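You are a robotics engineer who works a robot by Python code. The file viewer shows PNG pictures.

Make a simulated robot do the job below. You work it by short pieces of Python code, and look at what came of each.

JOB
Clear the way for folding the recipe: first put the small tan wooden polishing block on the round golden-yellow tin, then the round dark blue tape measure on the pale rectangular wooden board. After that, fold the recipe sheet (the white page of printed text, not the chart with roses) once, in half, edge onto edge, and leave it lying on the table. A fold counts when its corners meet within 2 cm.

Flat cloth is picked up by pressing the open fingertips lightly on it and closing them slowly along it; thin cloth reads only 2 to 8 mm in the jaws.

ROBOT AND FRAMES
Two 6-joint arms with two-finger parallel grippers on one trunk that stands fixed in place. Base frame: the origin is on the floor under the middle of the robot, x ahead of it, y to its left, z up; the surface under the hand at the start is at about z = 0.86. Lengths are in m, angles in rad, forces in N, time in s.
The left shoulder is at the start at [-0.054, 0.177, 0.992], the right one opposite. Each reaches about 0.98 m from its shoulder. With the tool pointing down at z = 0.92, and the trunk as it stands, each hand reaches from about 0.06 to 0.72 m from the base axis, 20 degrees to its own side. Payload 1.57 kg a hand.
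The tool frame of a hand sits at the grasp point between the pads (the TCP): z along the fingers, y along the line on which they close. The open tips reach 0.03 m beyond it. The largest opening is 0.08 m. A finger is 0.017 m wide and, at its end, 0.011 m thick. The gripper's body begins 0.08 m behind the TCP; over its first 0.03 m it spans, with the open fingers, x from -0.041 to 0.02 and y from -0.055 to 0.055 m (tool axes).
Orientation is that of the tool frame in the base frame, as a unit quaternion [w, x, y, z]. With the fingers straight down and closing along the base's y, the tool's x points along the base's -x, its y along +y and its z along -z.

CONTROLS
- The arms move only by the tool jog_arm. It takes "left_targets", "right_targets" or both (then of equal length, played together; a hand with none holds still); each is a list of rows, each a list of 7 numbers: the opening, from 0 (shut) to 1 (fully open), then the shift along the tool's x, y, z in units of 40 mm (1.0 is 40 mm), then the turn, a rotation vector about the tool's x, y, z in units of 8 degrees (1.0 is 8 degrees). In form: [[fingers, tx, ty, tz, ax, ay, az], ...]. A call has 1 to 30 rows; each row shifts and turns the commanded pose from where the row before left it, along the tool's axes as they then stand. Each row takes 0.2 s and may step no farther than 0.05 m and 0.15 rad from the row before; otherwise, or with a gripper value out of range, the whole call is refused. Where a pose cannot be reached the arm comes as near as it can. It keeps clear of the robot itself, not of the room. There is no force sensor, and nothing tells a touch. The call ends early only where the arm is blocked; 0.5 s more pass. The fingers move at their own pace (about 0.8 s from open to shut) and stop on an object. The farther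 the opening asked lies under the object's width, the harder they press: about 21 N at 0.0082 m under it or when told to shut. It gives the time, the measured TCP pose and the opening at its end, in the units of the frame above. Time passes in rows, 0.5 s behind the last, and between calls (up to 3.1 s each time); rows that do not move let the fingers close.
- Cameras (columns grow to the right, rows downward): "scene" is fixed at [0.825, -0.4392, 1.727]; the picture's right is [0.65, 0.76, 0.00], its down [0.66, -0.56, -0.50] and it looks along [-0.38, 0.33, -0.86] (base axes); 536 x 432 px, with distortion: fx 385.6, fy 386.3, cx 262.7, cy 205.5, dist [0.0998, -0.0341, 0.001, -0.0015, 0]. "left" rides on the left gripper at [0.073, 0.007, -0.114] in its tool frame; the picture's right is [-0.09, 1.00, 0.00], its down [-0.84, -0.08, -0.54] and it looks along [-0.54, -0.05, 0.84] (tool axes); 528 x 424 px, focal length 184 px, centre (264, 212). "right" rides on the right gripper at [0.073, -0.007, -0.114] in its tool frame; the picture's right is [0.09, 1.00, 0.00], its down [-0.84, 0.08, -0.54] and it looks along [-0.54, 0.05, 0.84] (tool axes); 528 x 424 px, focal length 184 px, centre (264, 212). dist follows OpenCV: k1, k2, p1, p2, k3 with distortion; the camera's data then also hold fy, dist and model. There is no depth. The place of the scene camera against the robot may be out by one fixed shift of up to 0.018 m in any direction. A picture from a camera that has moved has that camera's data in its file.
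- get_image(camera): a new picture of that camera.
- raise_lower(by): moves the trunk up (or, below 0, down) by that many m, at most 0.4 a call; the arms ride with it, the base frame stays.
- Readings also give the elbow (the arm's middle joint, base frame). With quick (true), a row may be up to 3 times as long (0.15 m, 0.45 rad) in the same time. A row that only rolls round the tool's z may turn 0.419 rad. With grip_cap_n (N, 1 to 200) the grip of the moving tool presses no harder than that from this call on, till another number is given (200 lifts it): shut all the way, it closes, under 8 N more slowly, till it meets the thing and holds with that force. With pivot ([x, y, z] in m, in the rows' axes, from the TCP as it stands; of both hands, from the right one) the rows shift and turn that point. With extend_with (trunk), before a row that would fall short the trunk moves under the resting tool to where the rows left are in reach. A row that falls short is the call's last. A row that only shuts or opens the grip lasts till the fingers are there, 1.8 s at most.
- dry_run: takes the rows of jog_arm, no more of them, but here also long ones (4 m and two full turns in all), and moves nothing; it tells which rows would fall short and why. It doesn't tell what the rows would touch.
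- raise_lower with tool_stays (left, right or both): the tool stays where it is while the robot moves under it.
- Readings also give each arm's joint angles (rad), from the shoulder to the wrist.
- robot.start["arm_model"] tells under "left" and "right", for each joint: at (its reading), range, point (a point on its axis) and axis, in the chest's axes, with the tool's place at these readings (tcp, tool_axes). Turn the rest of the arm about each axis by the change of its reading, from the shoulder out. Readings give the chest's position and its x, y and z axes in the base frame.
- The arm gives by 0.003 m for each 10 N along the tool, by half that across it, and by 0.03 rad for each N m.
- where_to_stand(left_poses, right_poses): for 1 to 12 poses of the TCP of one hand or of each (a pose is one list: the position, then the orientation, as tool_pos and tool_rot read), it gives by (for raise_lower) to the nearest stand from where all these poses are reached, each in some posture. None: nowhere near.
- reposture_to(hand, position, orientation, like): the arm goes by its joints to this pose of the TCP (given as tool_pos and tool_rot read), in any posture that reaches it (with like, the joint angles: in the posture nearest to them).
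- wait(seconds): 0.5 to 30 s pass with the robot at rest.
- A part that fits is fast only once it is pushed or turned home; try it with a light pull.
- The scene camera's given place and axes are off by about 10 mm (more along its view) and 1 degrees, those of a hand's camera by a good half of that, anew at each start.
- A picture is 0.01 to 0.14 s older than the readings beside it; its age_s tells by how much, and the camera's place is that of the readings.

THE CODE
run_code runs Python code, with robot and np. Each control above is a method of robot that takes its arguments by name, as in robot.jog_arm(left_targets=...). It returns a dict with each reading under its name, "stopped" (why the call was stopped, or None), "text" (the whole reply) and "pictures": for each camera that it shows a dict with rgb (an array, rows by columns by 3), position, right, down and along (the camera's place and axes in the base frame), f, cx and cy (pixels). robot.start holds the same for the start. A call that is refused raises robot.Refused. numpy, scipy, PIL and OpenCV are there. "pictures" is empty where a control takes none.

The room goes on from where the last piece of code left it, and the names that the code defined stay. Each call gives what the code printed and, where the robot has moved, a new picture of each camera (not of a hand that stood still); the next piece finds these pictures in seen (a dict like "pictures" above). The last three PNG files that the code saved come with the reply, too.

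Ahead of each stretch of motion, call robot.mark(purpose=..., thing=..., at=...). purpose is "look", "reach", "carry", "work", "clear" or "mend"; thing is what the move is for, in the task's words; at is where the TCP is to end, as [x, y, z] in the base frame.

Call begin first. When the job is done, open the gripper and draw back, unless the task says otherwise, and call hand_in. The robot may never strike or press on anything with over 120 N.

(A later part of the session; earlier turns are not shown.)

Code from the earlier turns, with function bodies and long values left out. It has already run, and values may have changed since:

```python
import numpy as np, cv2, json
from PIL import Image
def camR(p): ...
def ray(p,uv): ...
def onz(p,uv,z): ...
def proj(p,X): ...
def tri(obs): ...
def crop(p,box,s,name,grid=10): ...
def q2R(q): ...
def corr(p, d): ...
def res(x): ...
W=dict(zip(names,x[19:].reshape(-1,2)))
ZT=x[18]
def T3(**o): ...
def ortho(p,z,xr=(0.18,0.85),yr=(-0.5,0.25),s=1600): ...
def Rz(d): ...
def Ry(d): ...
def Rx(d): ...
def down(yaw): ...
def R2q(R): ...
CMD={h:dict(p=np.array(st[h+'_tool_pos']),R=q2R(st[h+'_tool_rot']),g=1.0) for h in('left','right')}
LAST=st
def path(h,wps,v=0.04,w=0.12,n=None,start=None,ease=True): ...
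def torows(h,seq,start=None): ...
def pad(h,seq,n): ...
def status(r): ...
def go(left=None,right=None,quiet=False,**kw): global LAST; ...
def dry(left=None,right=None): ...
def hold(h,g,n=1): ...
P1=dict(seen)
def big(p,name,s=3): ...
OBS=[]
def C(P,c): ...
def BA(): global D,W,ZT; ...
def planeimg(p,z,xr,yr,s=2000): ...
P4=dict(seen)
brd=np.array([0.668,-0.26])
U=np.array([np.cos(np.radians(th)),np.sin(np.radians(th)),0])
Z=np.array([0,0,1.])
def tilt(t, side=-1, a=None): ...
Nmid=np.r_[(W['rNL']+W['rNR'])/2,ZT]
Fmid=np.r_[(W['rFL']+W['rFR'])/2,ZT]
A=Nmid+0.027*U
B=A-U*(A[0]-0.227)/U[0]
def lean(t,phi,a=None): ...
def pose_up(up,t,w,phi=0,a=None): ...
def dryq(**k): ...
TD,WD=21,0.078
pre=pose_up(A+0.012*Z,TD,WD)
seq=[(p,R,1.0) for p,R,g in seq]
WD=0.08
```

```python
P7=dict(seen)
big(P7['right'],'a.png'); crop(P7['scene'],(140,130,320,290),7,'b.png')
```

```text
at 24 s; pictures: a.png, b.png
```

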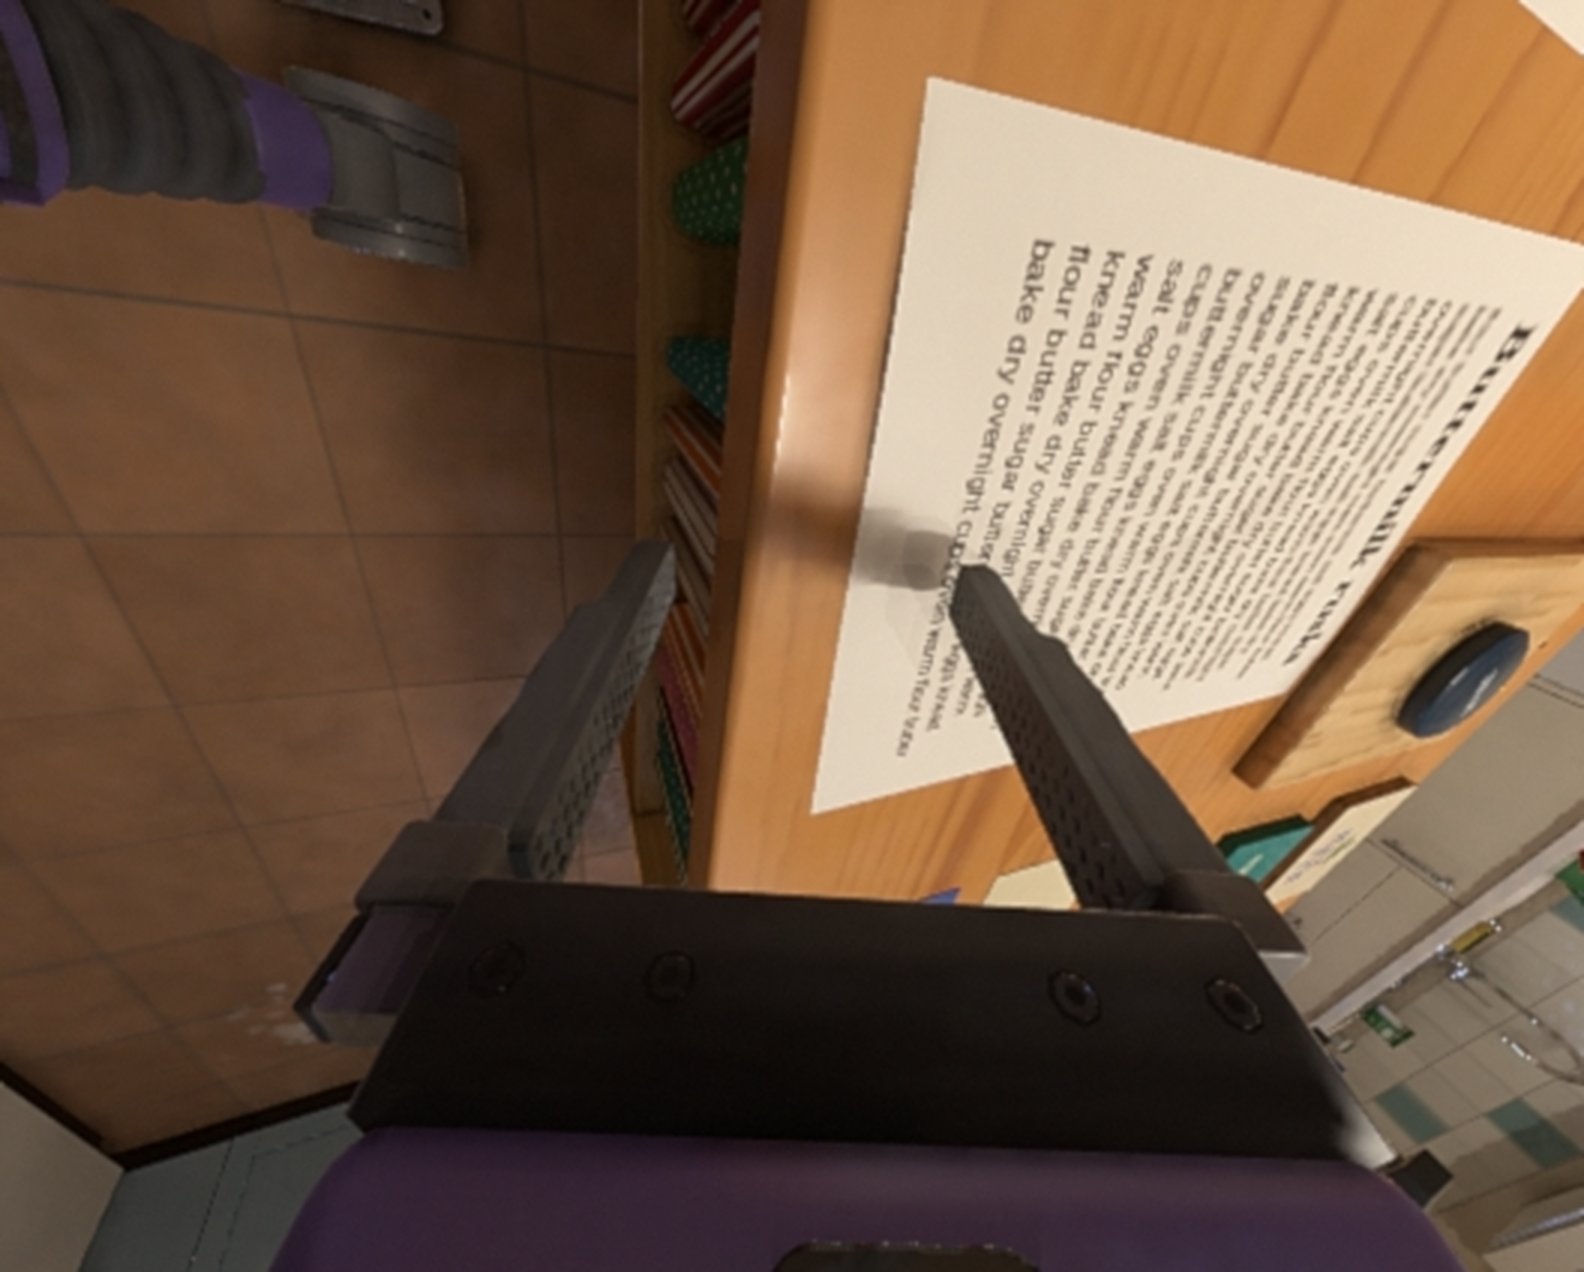

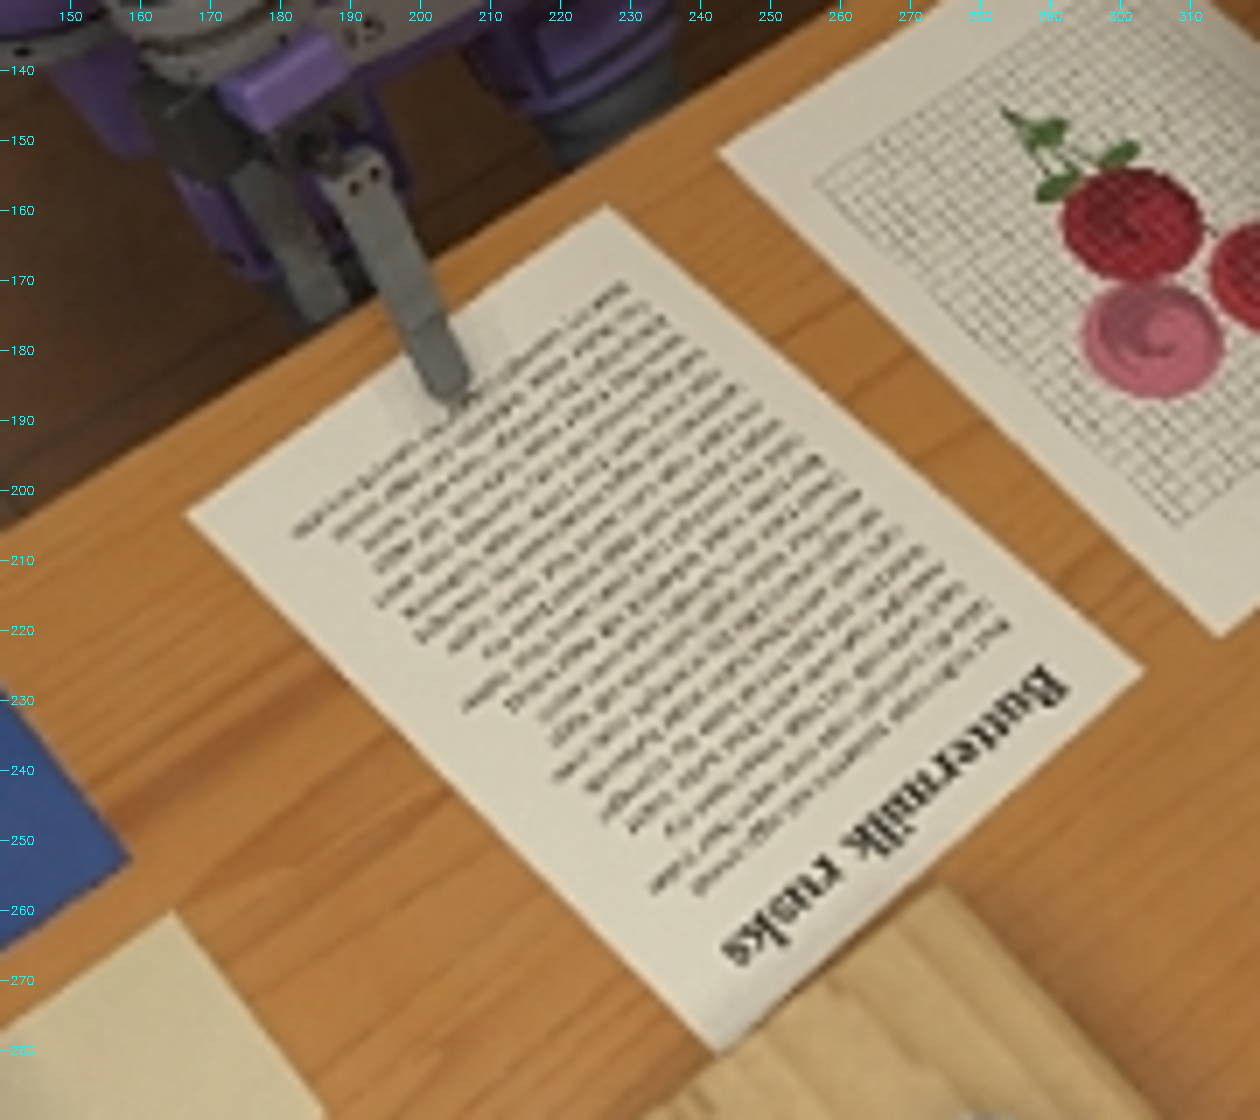

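```python
for k,uv in dict(rNL=(928,76),rNR=(811,814)).items(): OBS.append(('right',P7['right'],k,np.array(uv)/3))
BA(); R7=C(P7,'right')
print([onz(R7,np.array(q)/3,ZT)[:2] for q in[(806,0),(778,400),(745,600),(712,880)]])
print([onz(R7,np.array(q)/3,ZT)[:2] for q in[(928,76),(811,814)]])
def tips(r,h='right'):
    p=np.array(r[h+'_tool_pos']);R=q2R(np.array(r[h+'_tool_rot']));w=r[h+'_width']
    return p+0.03*R[:,2]+w/2*R[:,1],p+0.03*R[:,2]-w/2*R[:,1]
print(tips(LAST))
for q in[(762,0),(692,880)]:
    d=ray(R7,np.array(q)/3); o=R7['position']; print('side bottom',o+d*(0.2215-o[0])/d[0])
```

```text
cost 30.2199210133953 ZT 0.8586113663778273 sd 0.0011734542711401097
{'scene': array([ 0.0078,  0.0056, -0.0048,  0.0155, -0.0105, -0.0033]), 'right': array([-0.0045, -0.001 ,  0.0021,  0.0017, -0.0093,  0.0048]), 'left': array([-0.0017, -0.0013, -0.0014,  0.0018,  0.005 ,  0.0002])}
{'bFL': array([ 0.367, -0.385]), 'bNL': array([ 0.2735, -0.3853]), 'cFL': array([0.5479, 0.175 ]), 'cFR': array([ 0.5478, -0.0349]), 'cNL': array([0.2514, 0.1758]), 'cNR': array([ 0.2524, -0.0348]), 'kFL': array([ 0.4869, -0.3848]), 'kFR': array([ 0.4877, -0.5141]), 'kNL': array([ 0.3932, -0.3852]), 'rFL': array([ 0.5402, -0.0647]), 'rFR': array([ 0.5551, -0.2743]), 'rNL': array([ 0.2453, -0.0857]), 'rNR': array([ 0.2596, -0.2947])}
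maxres 1.8785042649609522 finger [-0.0063 -0.6877 -0.806   0.0006 -0.1335 -1.0222]
0.209493452739345 0.2100739872502397 0.29562319613153315 0.2961797298920048 0.29537383950898505 0.2098792781827413
[array([ 0.2198, -0.0824]), array([ 0.224 , -0.1445]), array([ 0.222 , -0.1962]), array([ 0.2225, -0.3215])]
[array([ 0.2453, -0.0857]), array([ 0.2599, -0.2936])]
(array([ 0.2812, -0.1897,  0.8709]), array([ 0.2067, -0.1952,  0.8422]))
side bottom [ 0.2215 -0.0742  0.8266]
side bottom [ 0.2215 -0.3542  0.8354]
at 24 s; pictures: none, as the robot has not moved
```

```python
A=np.array([0.2785,-0.1883,0.8565])
seq=path('right',[pose_up(A,TD,WD)],n=4)
r=go(right=seq); print(tips(r))
```

```text
left pos [0.56   0.031  1.0202] err [0.  1.  0.2] rot err [-0.1  -0.12 -0.08] w 0.0722 q [-0.246, 0.539, 0.0, 1.454, -0.031, 1.429, 0.414]
right pos [ 0.2309 -0.1919  0.8746] err [ 0.4 -0.2  4.4] rot err [ 0.06 -1.11 -0.15] w 0.08 q [0.113, -0.499, 0.0, 2.21, 0.096, 1.049, 1.363]
t 25.4 stopped None chest [-0.0838, -0.0002, 0.998]
(array([ 0.2791, -0.1886,  0.8619]), array([ 0.2052, -0.1937,  0.8318]))
at 25 s; pictures: scene, right
```

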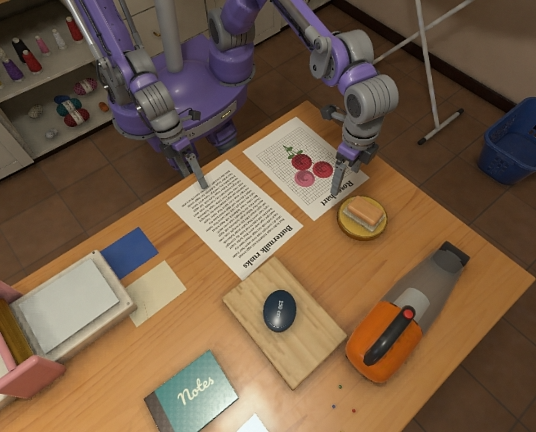

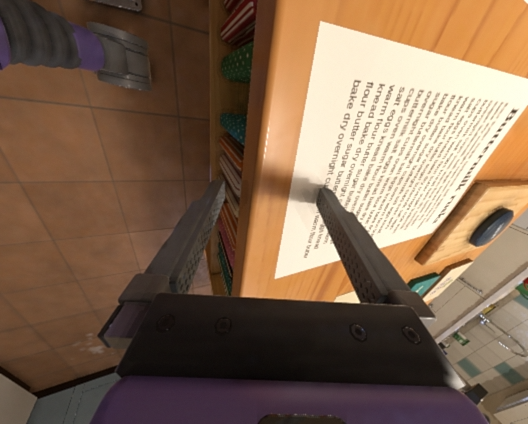

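```python
P8=dict(seen)
A1=A+0.0015*Z; B=A1-U*(A1[0]-0.2265)/U[0]
robot.mark(purpose='work',thing='recipe sheet',at=list(map(float,pose_up(B,TD,WD)[0])))
seq=path('right',[pose_up(A1-0.004*U,TD,WD),pose_up(B,TD,WD)],n=11)
print(dryq(right=seq))
r=go(right=seq); print(tips(r))
```

```text
every row is in reach
left pos [0.5601 0.0314 1.0203] err [0.1 1.4 0.3] rot err [-0.1  -0.12 -0.08] w 0.0722 q [-0.246, 0.539, 0.0, 1.452, -0.031, 1.429, 0.414]
right pos [ 0.1806 -0.1971  0.8735] err [ 2.1 -1.8  1.8] rot err [ 0.11 -1.03  0.02] w 0.08 q [0.187, -0.803, 0.0, 2.002, 0.136, 1.061, 1.278]
t 28.0 stopped None chest [-0.0835, -0.0002, 0.998]
(array([ 0.2288, -0.1937,  0.8607]), array([ 0.1548, -0.1989,  0.8307]))
at 28 s; pictures: scene, right
```

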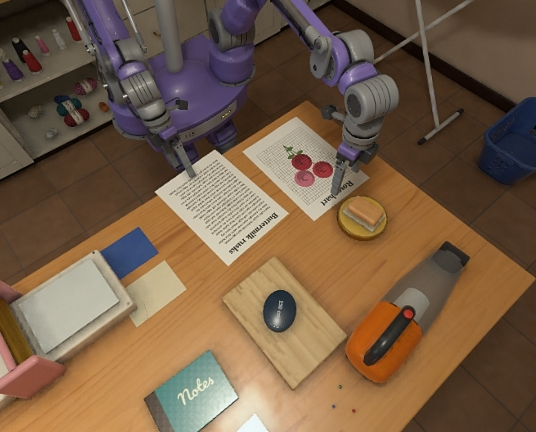

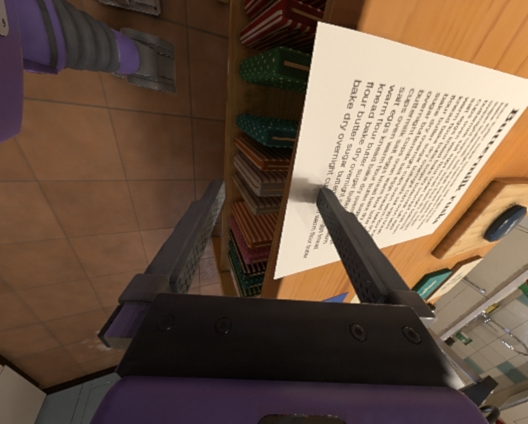

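```python
P9=dict(seen)
big(P9['right'],'a.png'); crop(P9['scene'],(140,130,320,290),7,'b.png')
R9=C(P9,'right'); S9=C(P9,'scene')
print(tri([(R9,np.array((318,22.))),(S9,np.array((216,151.5)))]),tri([(R9,np.array((274,279.))),(S9,np.array((155.3,194)))]))
```

```text
(array([ 0.1974, -0.0891,  0.8527]), [array([-0.6,  1.7]), array([ 0.2, -0.2])]) (array([ 0.2118, -0.3017,  0.8552]), [array([ 0.4, -0.6]), array([-0.3, -0.1])])
at 28 s; pictures: a.png, b.png
```

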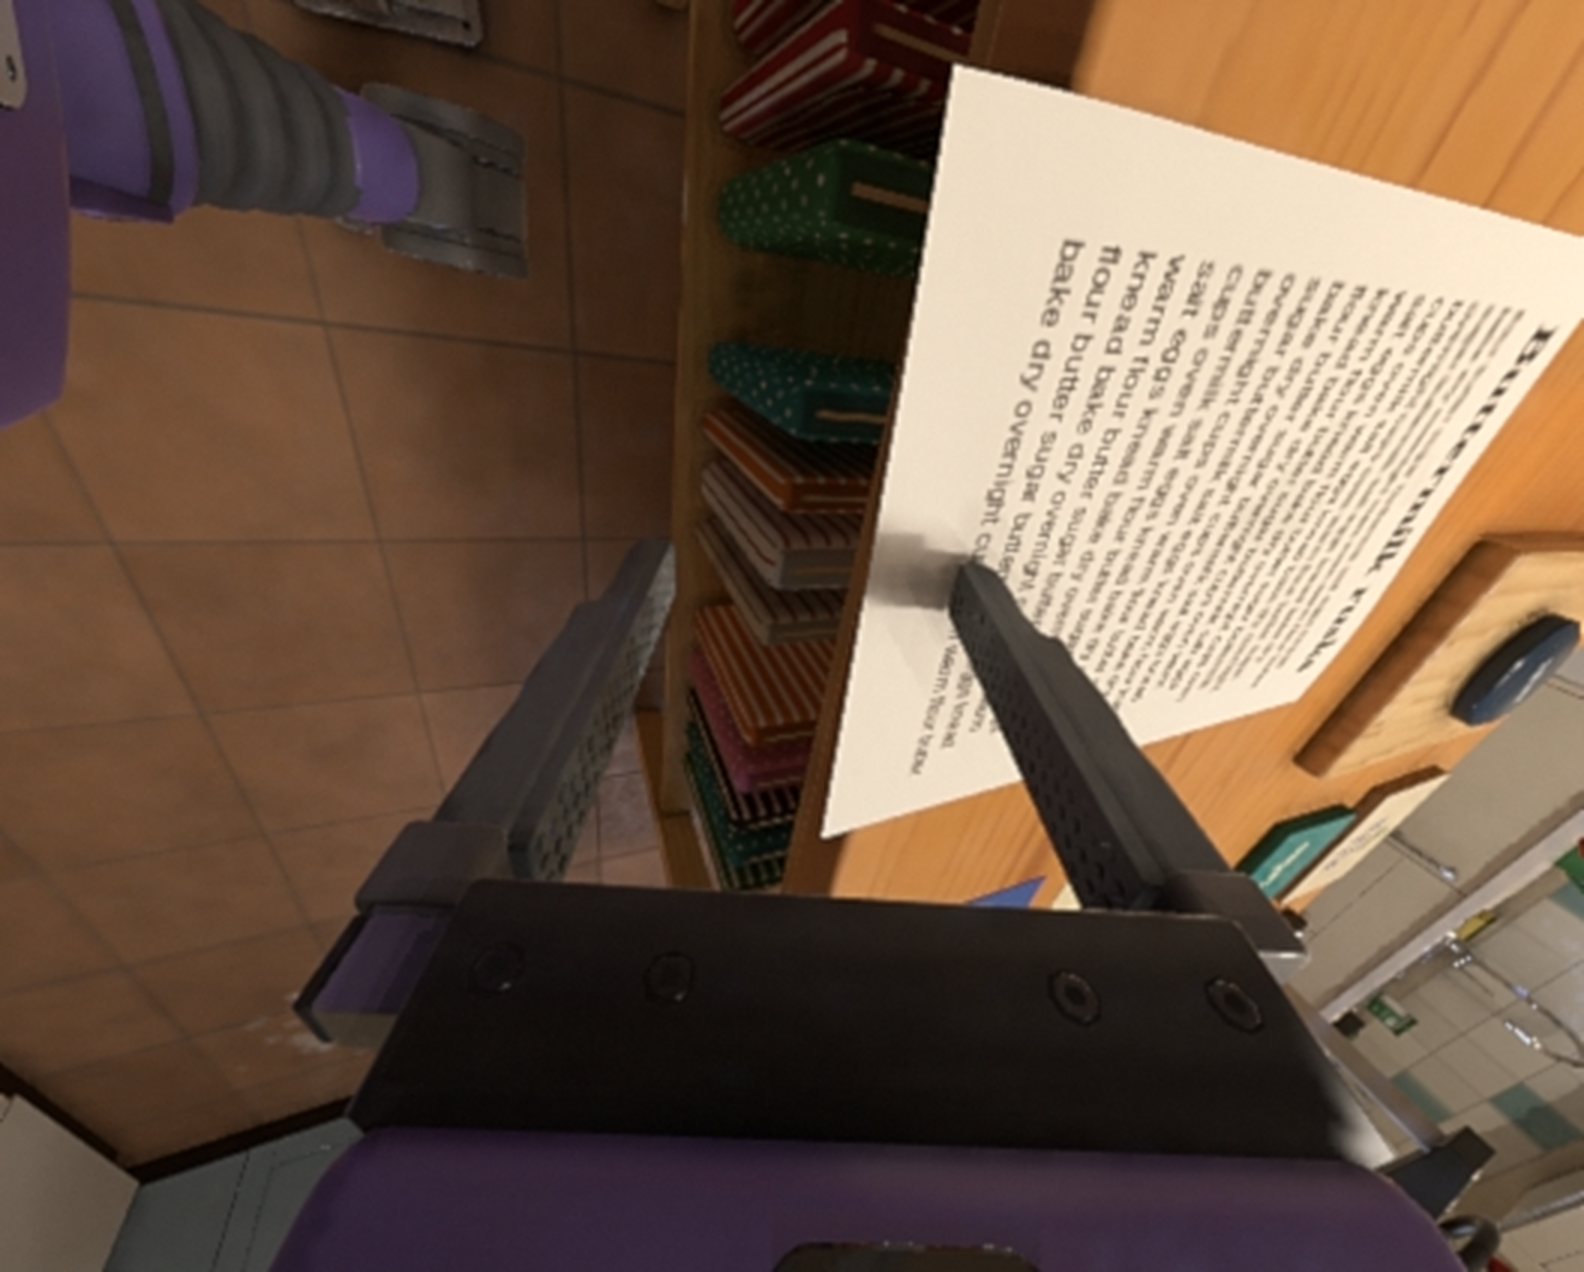

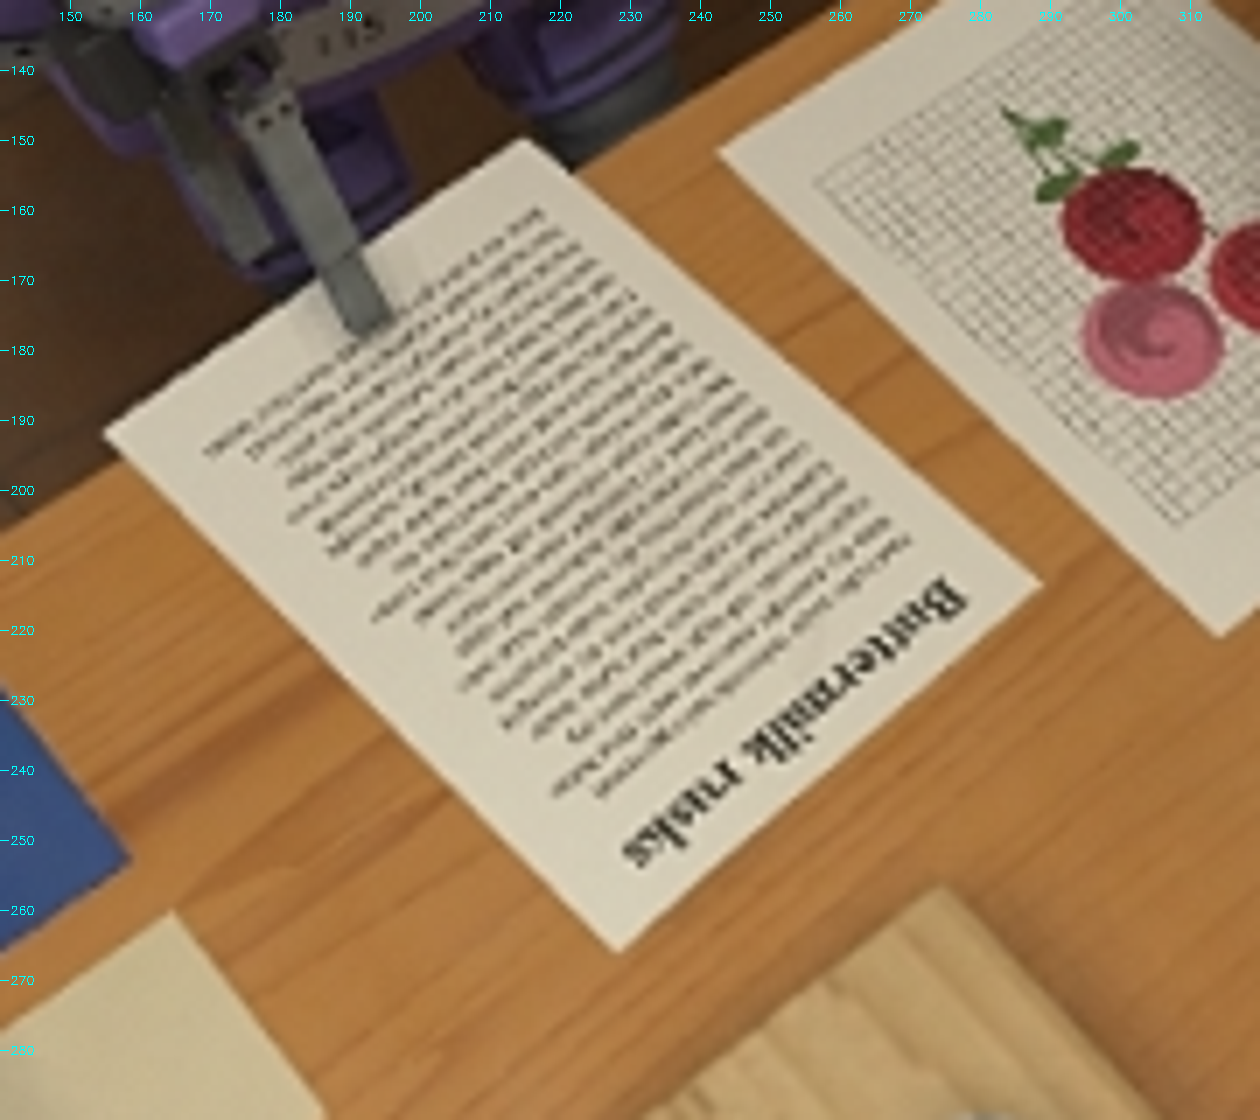

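```python
robot.mark(purpose='reach',thing='recipe sheet',at=list(map(float,pose_up(B,29,0.0)[0])))
ws=[0.074,0.066,0.058,0.05,0.042,0.035,0.029,0.024,0.02,0.016,0.012]
seq=[pose_up(B+0.0003*Z,21+(0.08-w)/0.08*8,w) for w in ws]
print(dryq(right=seq))
r=go(right=seq); print(tips(r))
```

```text
every row is in reach
left pos [0.5603 0.0313 1.0203] err [0.3 1.3 0.3] rot err [-0.1  -0.12 -0.08] w 0.0722 q [-0.246, 0.539, 0.0, 1.452, -0.031, 1.429, 0.414]
right pos [ 0.2086 -0.1945  0.8825] err [ 1.4 -1.2  0.5] rot err [ 0.09 -0.11 -0.  ] w 0.0231 q [0.173, -0.747, 0.0, 2.049, 0.164, 0.96, 1.274]
t 30.6 stopped None chest [-0.0834, -0.0003, 0.998]
(array([ 0.2328, -0.1928,  0.8614]), array([ 0.2124, -0.1942,  0.8506]))
at 31 s; pictures: scene, right
```

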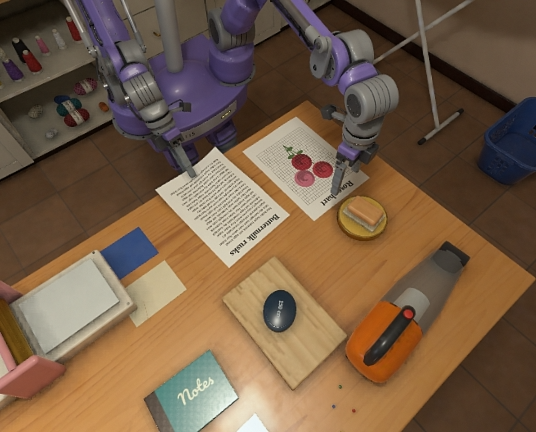

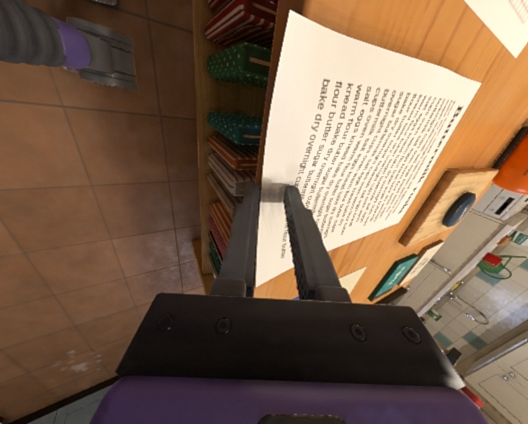

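```python
P10=dict(seen)
print(LAST['text'])
big(P10['right'],'a.png'); crop(P10['right'],(215,140,335,300),8,'c.png'); crop(P10['scene'],(140,130,320,290),7,'b.png')
```

```text
clock: 30.6
left_tool_pos: [0.5603, 0.0313, 1.0203]
left_tool_rot: [0.001, -0.083, 0.997, -0.001]
left_width: 0.0722
left_joint angles: [-0.246, 0.539, 0.0, 1.452, -0.031, 1.429, 0.414]
left_elbow: [0.1592, 0.134, 1.2599]
right_tool_pos: [0.2086, -0.1945, 0.8825]
right_tool_rot: [0.164, 0.662, 0.71, 0.177]
right_width: 0.0231
right_joint angles: [0.173, -0.747, 0.0, 2.049, 0.164, 0.96, 1.274]
right_elbow: [-0.2444, -0.1347, 1.2736]
right joints allow a turn about the tool's z of: [1.745, -4.189]
trunk travel left (down, up): [-0.275, 0.053]
chest position: [-0.0834, -0.0003, 0.998]
chest axes: [[0.9899, 0.0, -0.1418], [0.0, 1.0, 0.0], [0.1418, 0.0, 0.9899]]
at 31 s; pictures: a.png, c.png, b.png
```

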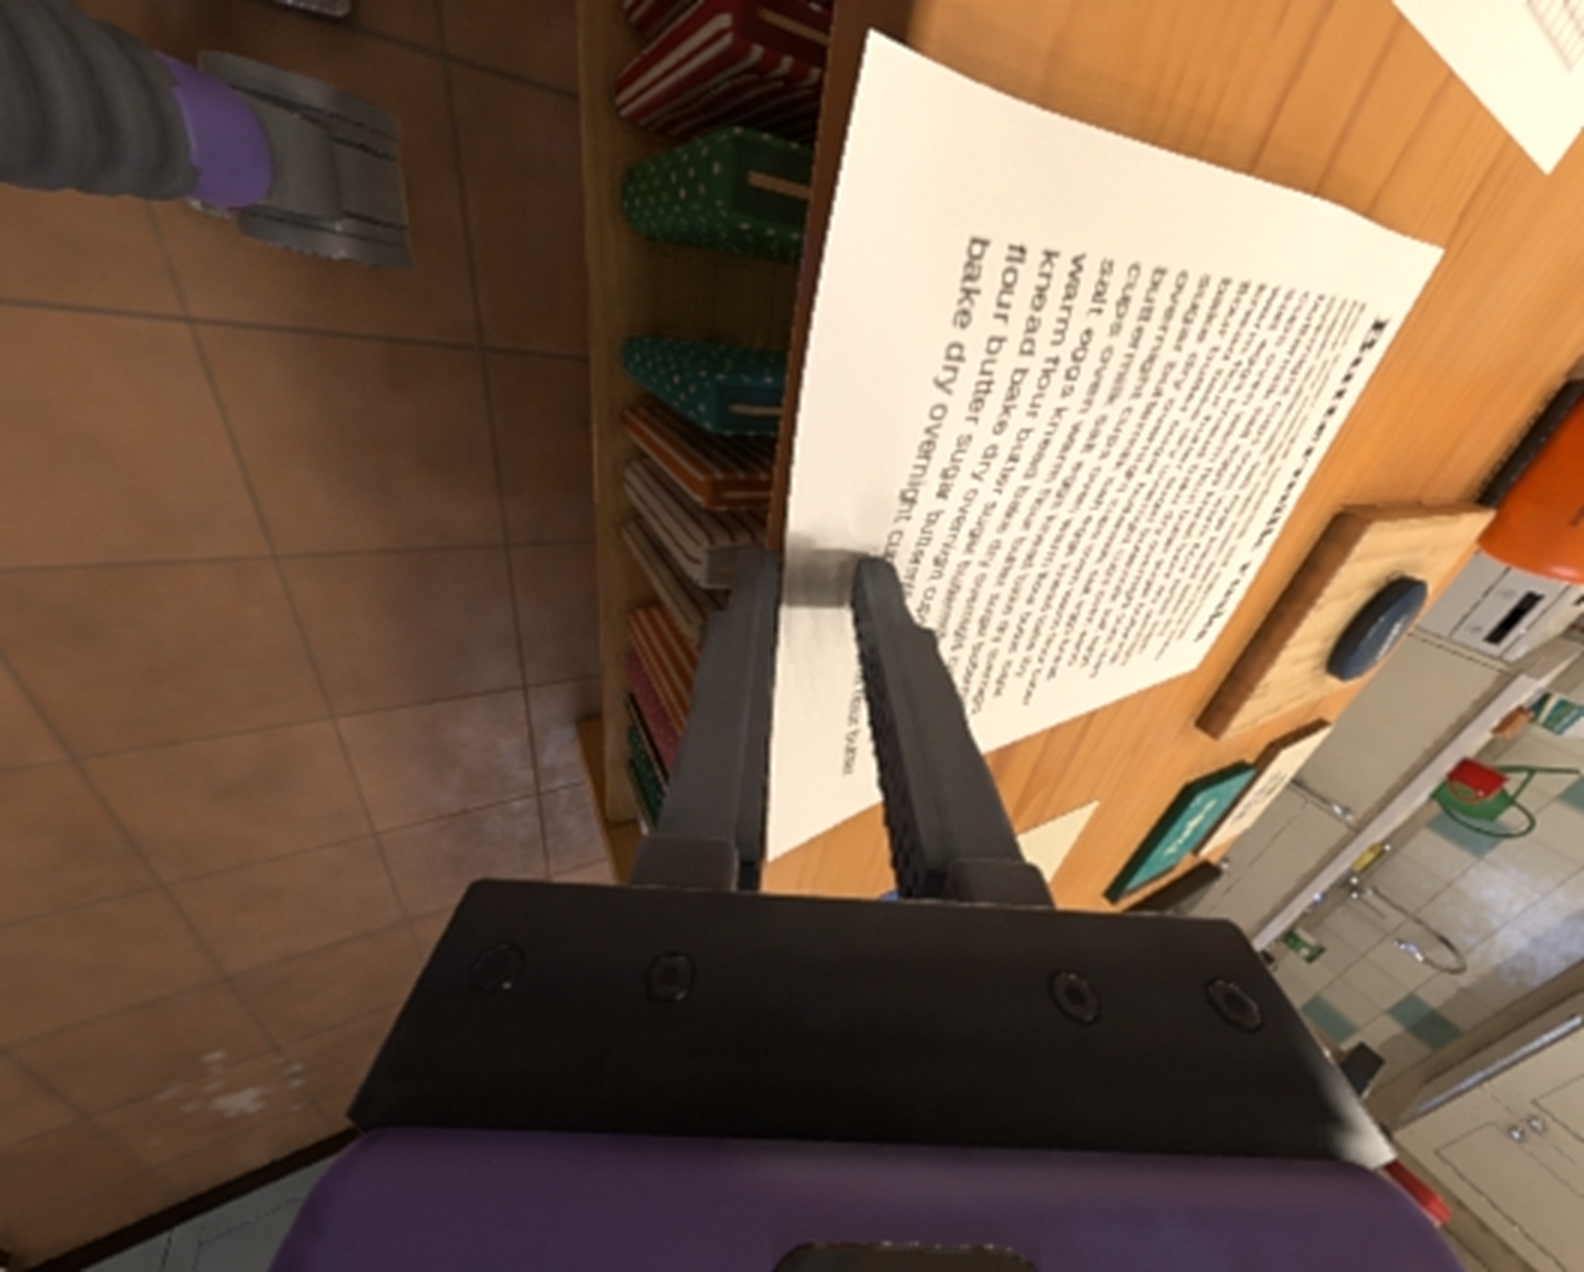

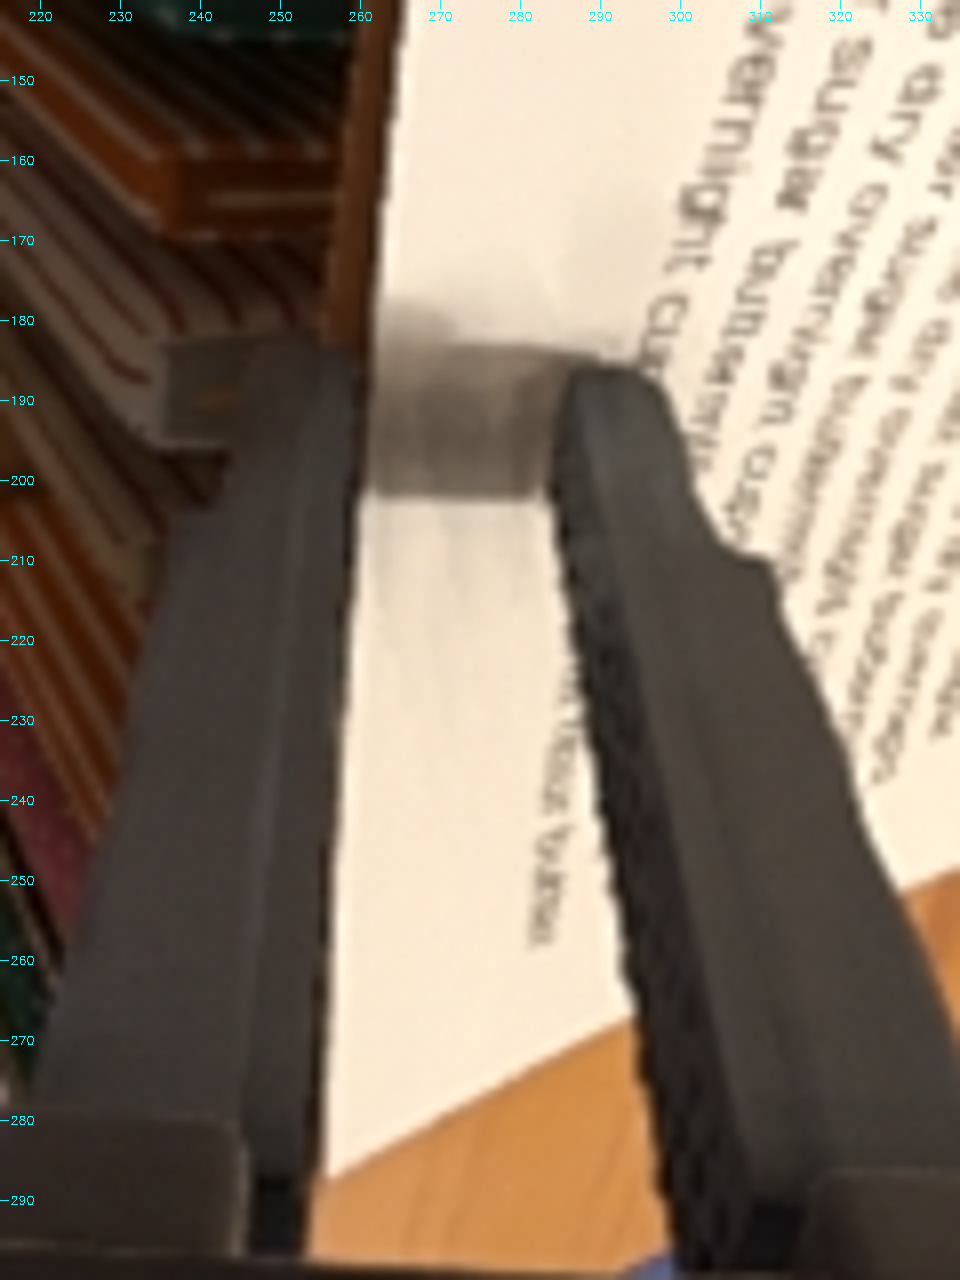

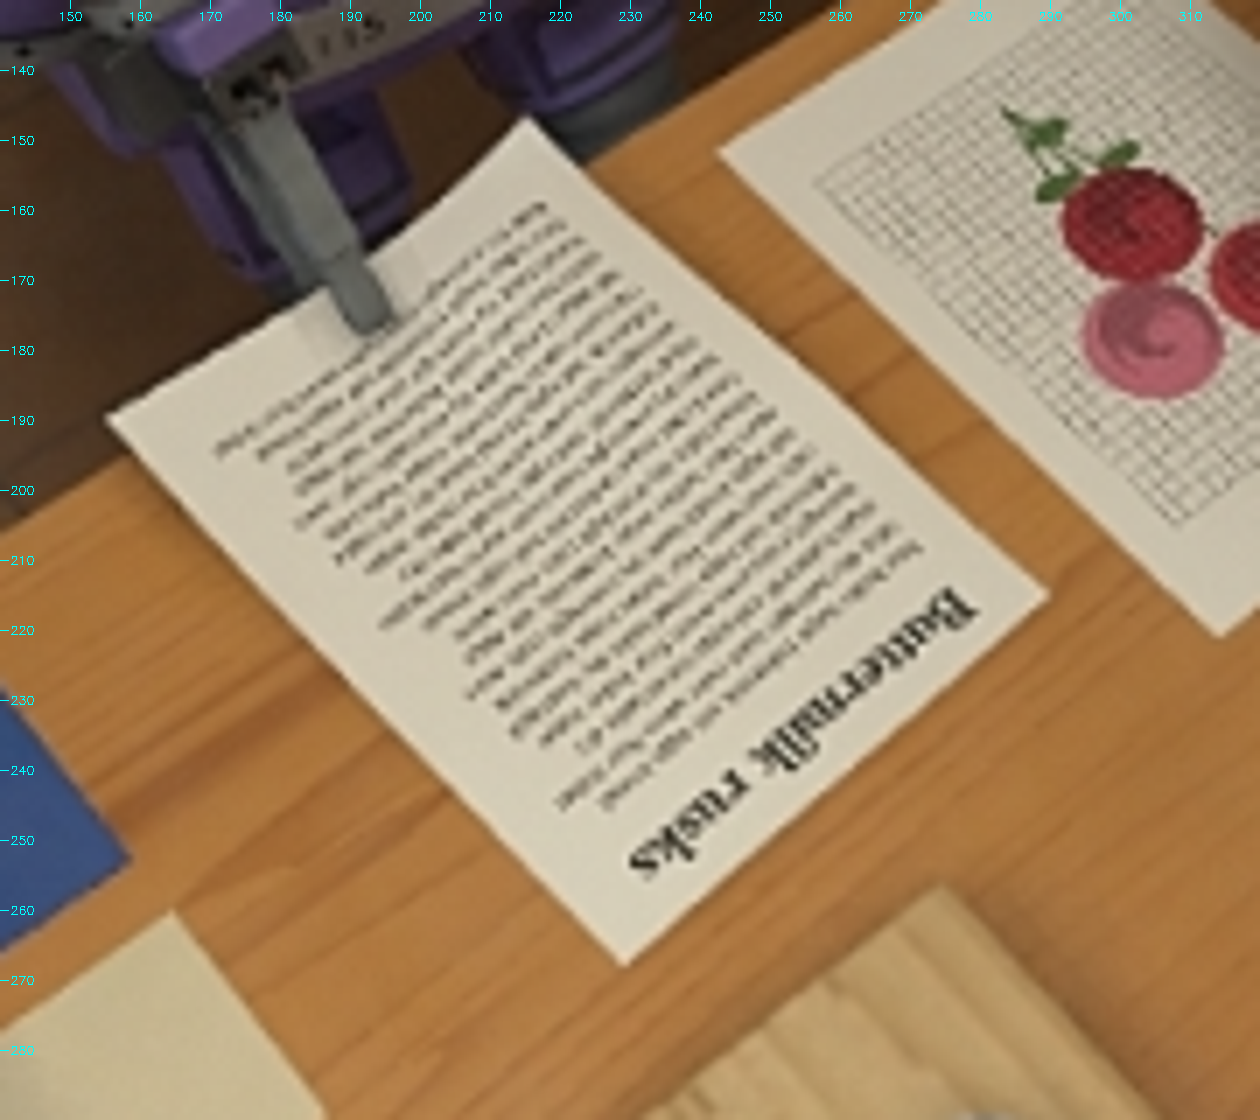

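```python
g=robot.get_image(camera='right'); print(g['text'] if 'text' in g else g.keys())
gl=robot.get_image(camera='left')
R10=C(P10,'right'); S10=C(P10,'scene')
print('before',tri([(R9,np.array((318,21.5))),(S9,np.array((214.7,149.6)))]),tri([(R9,np.array((274,279.))),(S9,np.array((154.7,191.8)))]))
print('now',tri([(R10,np.array((290,9.7))),(S10,np.array((215.2,146.5)))]),tri([(R10,np.array((255.7,287.5))),(S10,np.array((155,189.7)))]))
print('far',tri([(R10,np.array((481.3,83.3))),(S10,np.array((289.9,215)))]),tri([(R10,np.array((399,222.))),(S10,np.array((229.2,268)))]))
# near edge: rays of the hand camera against the plane of the scene camera's view of this edge
for uv in [(848,130),(822,260),(800,400),(787,520)]:
    o=R10['position']; d=ray(R10,np.array(uv)/3); pts=o+np.linspace(0.1,0.2,1001)[:,None]*d; q=proj(S10,pts)
    edge=np.array([(527,115),(480,160),(420,212),(368,252),(328,287),(250,333),(105,418)])/7+[140,130]
    dv=q[:,1]-np.interp(q[:,0],edge[::-1,0],edge[::-1,1]); i=np.argmin(abs(dv)); print(uv,pts[i],dv[i])
big(gl['pictures']['left'],'a.png',2)
```

```text
taken
before (array([ 0.1938, -0.0905,  0.8586]), [array([-0.3,  0.8]), array([ 0.1, -0.1])]) (array([ 0.2087, -0.2988,  0.8585]), [array([-0.4,  0.6]), array([0.3, 0.1])])
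now (array([ 0.2001, -0.0913,  0.878 ]), [array([ 0.4, -1.2]), array([-0.1,  0.1])]) (array([ 0.2136, -0.2969,  0.8723]), [array([-0.4,  0.7]), array([0.3, 0.1])])
far (array([ 0.495 , -0.0702,  0.8589]), [array([ 0.1, -0.1]), array([-0.,  0.])]) (array([ 0.5098, -0.2782,  0.8584]), [array([-0.2,  0.3]), array([ 0.2, -0.1])])
(848, 130) [ 0.2008 -0.1024  0.8748] 0.019452155816480854
(822, 260) [ 0.2019 -0.1198  0.8707] -0.005418268532253023
(800, 400) [ 0.2037 -0.1445  0.8668] -0.01325289202696922
(787, 520) [ 0.2059 -0.1719  0.865 ] 0.0027509510402126125
at 31 s; pictures: a.png
```

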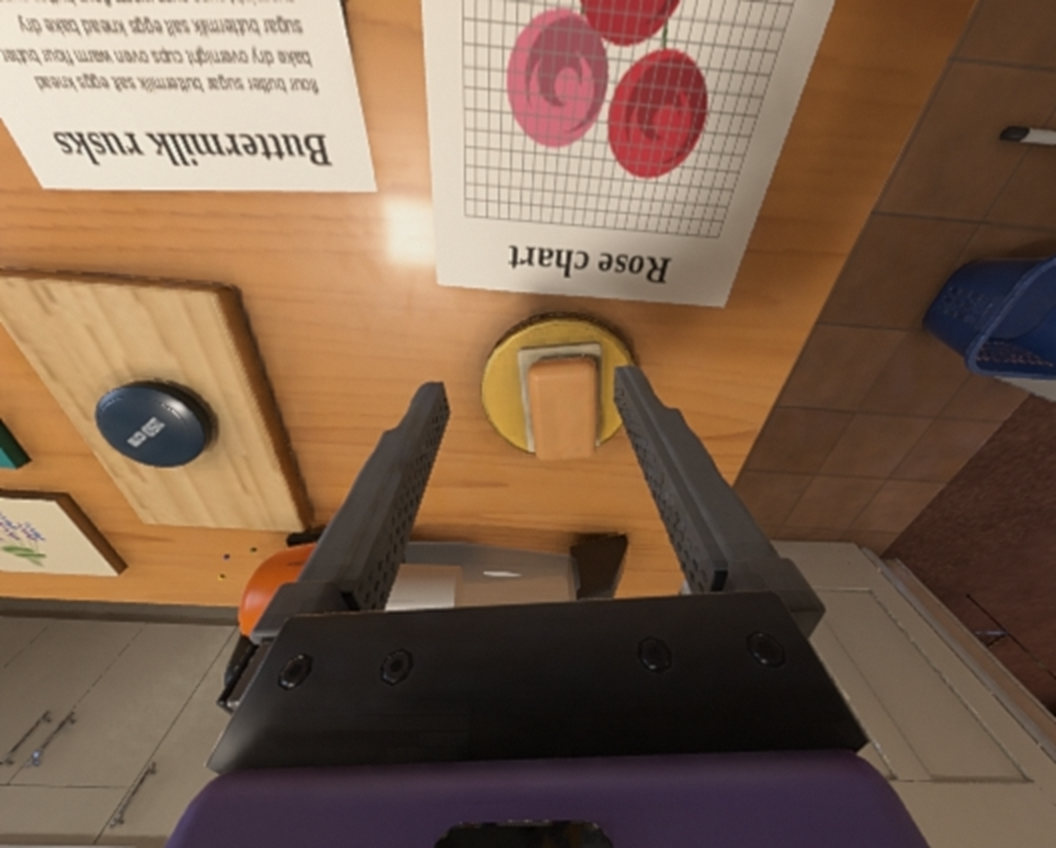

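```python
a=P10['right']['rgb'][170:225,235:320]; b=g['pictures']['right']['rgb'][170:225,235:320]
im=np.vstack([a,b]); Image.fromarray(im).resize((im.shape[1]*12,im.shape[0]*12),Image.BICUBIC).save('a.png')
print({k:v for k,v in g.items() if k!='pictures'})
print(open('now.json').read()[:1500])
```

```text
{'stopped': None, 'text': 'taken', 'taken': ''}
{"scene": "pics/072_scene", "right": "pics/072_right", "left": "pics/072_left"}
at 31 s; pictures: a.png
```

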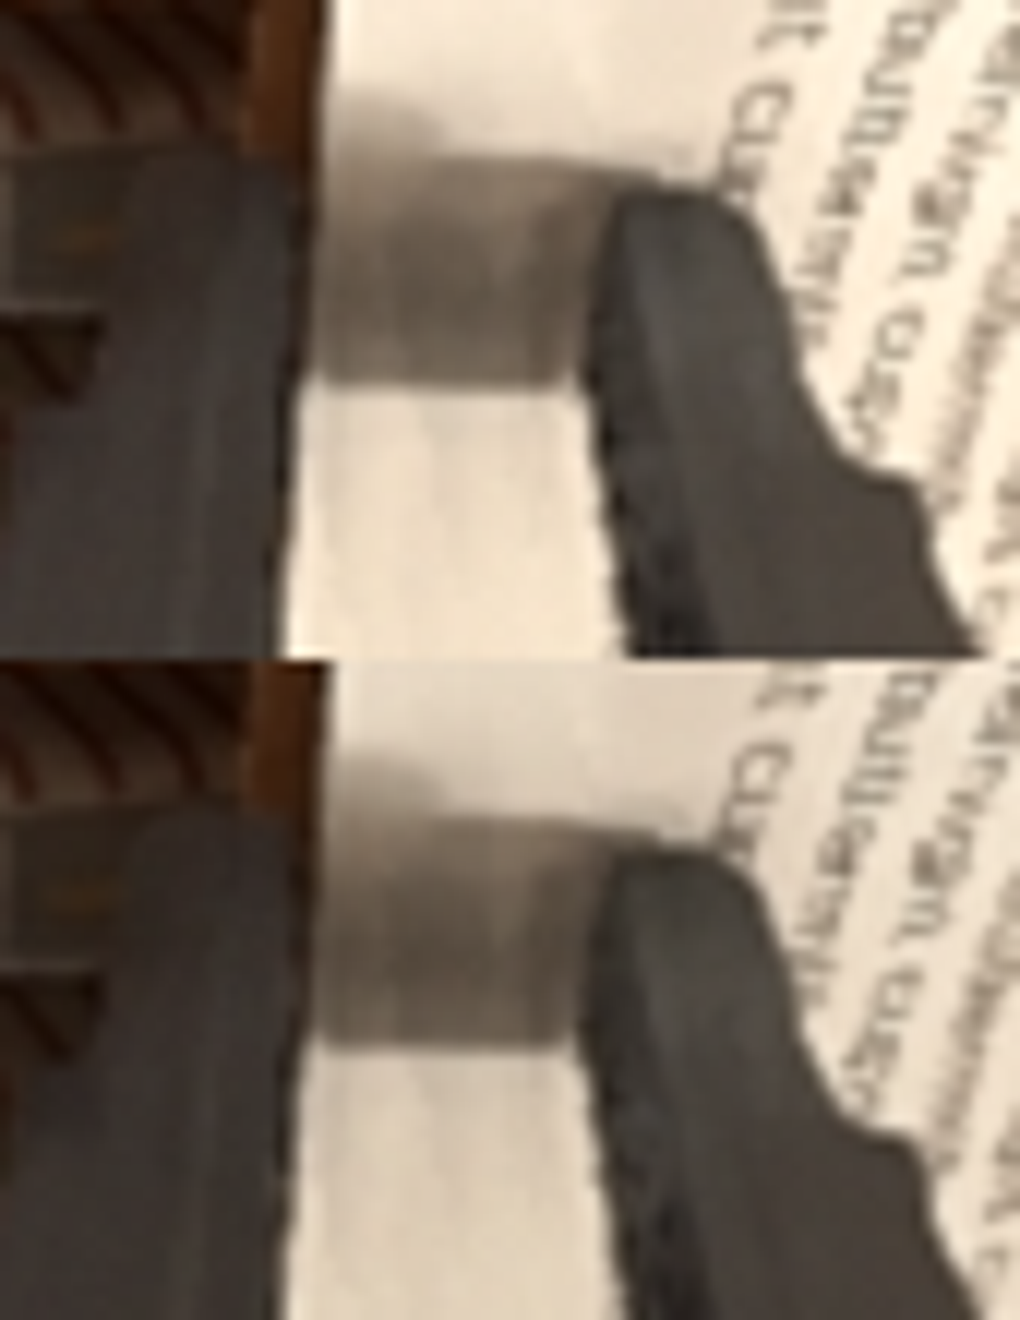

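```python
r=go(right=[(CMD['right']['p'],CMD['right']['R'],0.0175/0.08)],grip_cap_n=200); print(tips(r))
if r['right_width']<0.0195:
    seq=[pose_up(B+dz*Z,t,w) for dz,t,w in((0.001,28,0.013),(0.002,28.4,0.009),(0.003,28.8,0.005))]
    r=go(right=seq); print(tips(r))
```

```text
left pos [0.56   0.0314 1.0203] err [0.  1.4 0.3] rot err [-0.1  -0.12 -0.08] w 0.0722 q [-0.246, 0.539, 0.0, 1.454, -0.031, 1.429, 0.414]
right pos [ 0.2088 -0.1945  0.8827] err [ 1.6 -1.2  0.7] rot err [ 0.03 -0.7  -0.02] w 0.0209 q [0.173, -0.756, 0.0, 2.042, 0.168, 0.953, 1.271]
t 31.3 stopped None chest [-0.0836, -0.0002, 0.998]
(array([ 0.2322, -0.1929,  0.8613]), array([ 0.2139, -0.1941,  0.8513]))
at 31 s; pictures: scene
```

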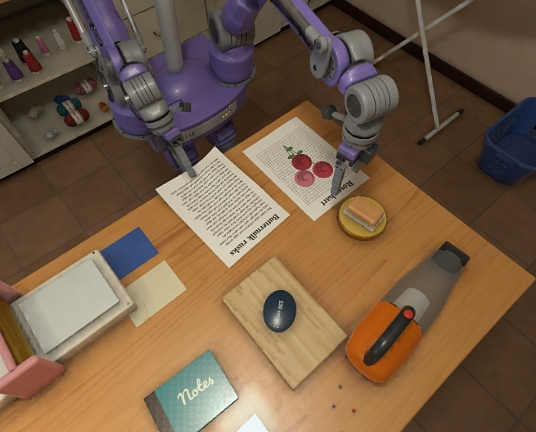

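```python
c=CMD['right']; p0=c['p'].copy(); Rr=c['R']
seq=[(p0+0.002*Z,Rr,0.0175/0.08),(p0+0.004*Z,Rr,0.0175/0.08),(p0+0.0045*Z,Rr,0.014/0.08)]
r=go(right=seq); print(tips(r))
```

```text
left pos [0.5601 0.0314 1.0203] err [0.1 1.4 0.3] rot err [-0.1  -0.12 -0.08] w 0.0722 q [-0.246, 0.539, 0.0, 1.452, -0.031, 1.429, 0.414]
right pos [ 0.2076 -0.1932  0.8877] err [0.4 0.1 1.2] rot err [ 0.11 -0.62 -0.  ] w 0.0158 q [0.178, -0.775, 0.0, 2.012, 0.171, 0.956, 1.265]
t 32.8 stopped None chest [-0.0836, -0.0002, 0.9979]
(array([ 0.2288, -0.1917,  0.8651]), array([ 0.2149, -0.1926,  0.8576]))
at 33 s; pictures: scene, right
```

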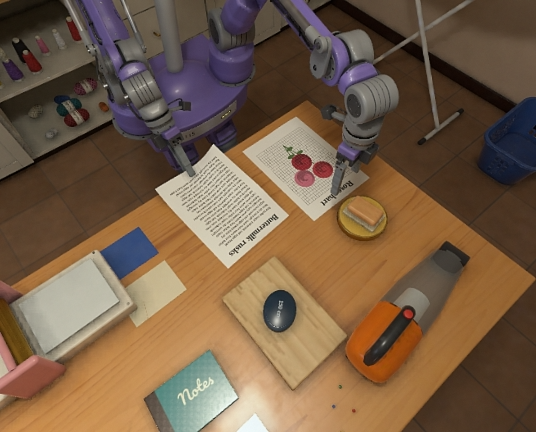

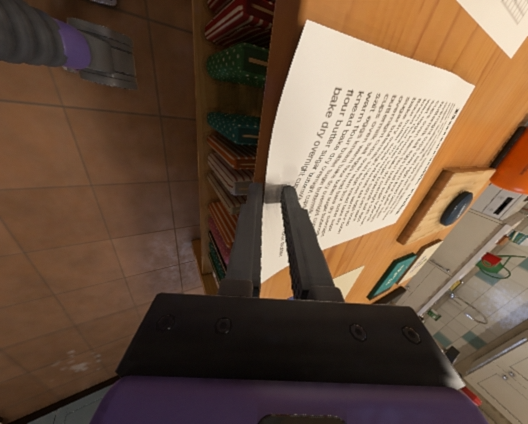

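```python
P11=dict(seen)
big(P11['right'],'a.png'); crop(P11['right'],(215,140,335,300),8,'c.png'); crop(P11['scene'],(140,130,320,290),7,'b.png')
```

```text
at 33 s; pictures: a.png, c.png, b.png
```

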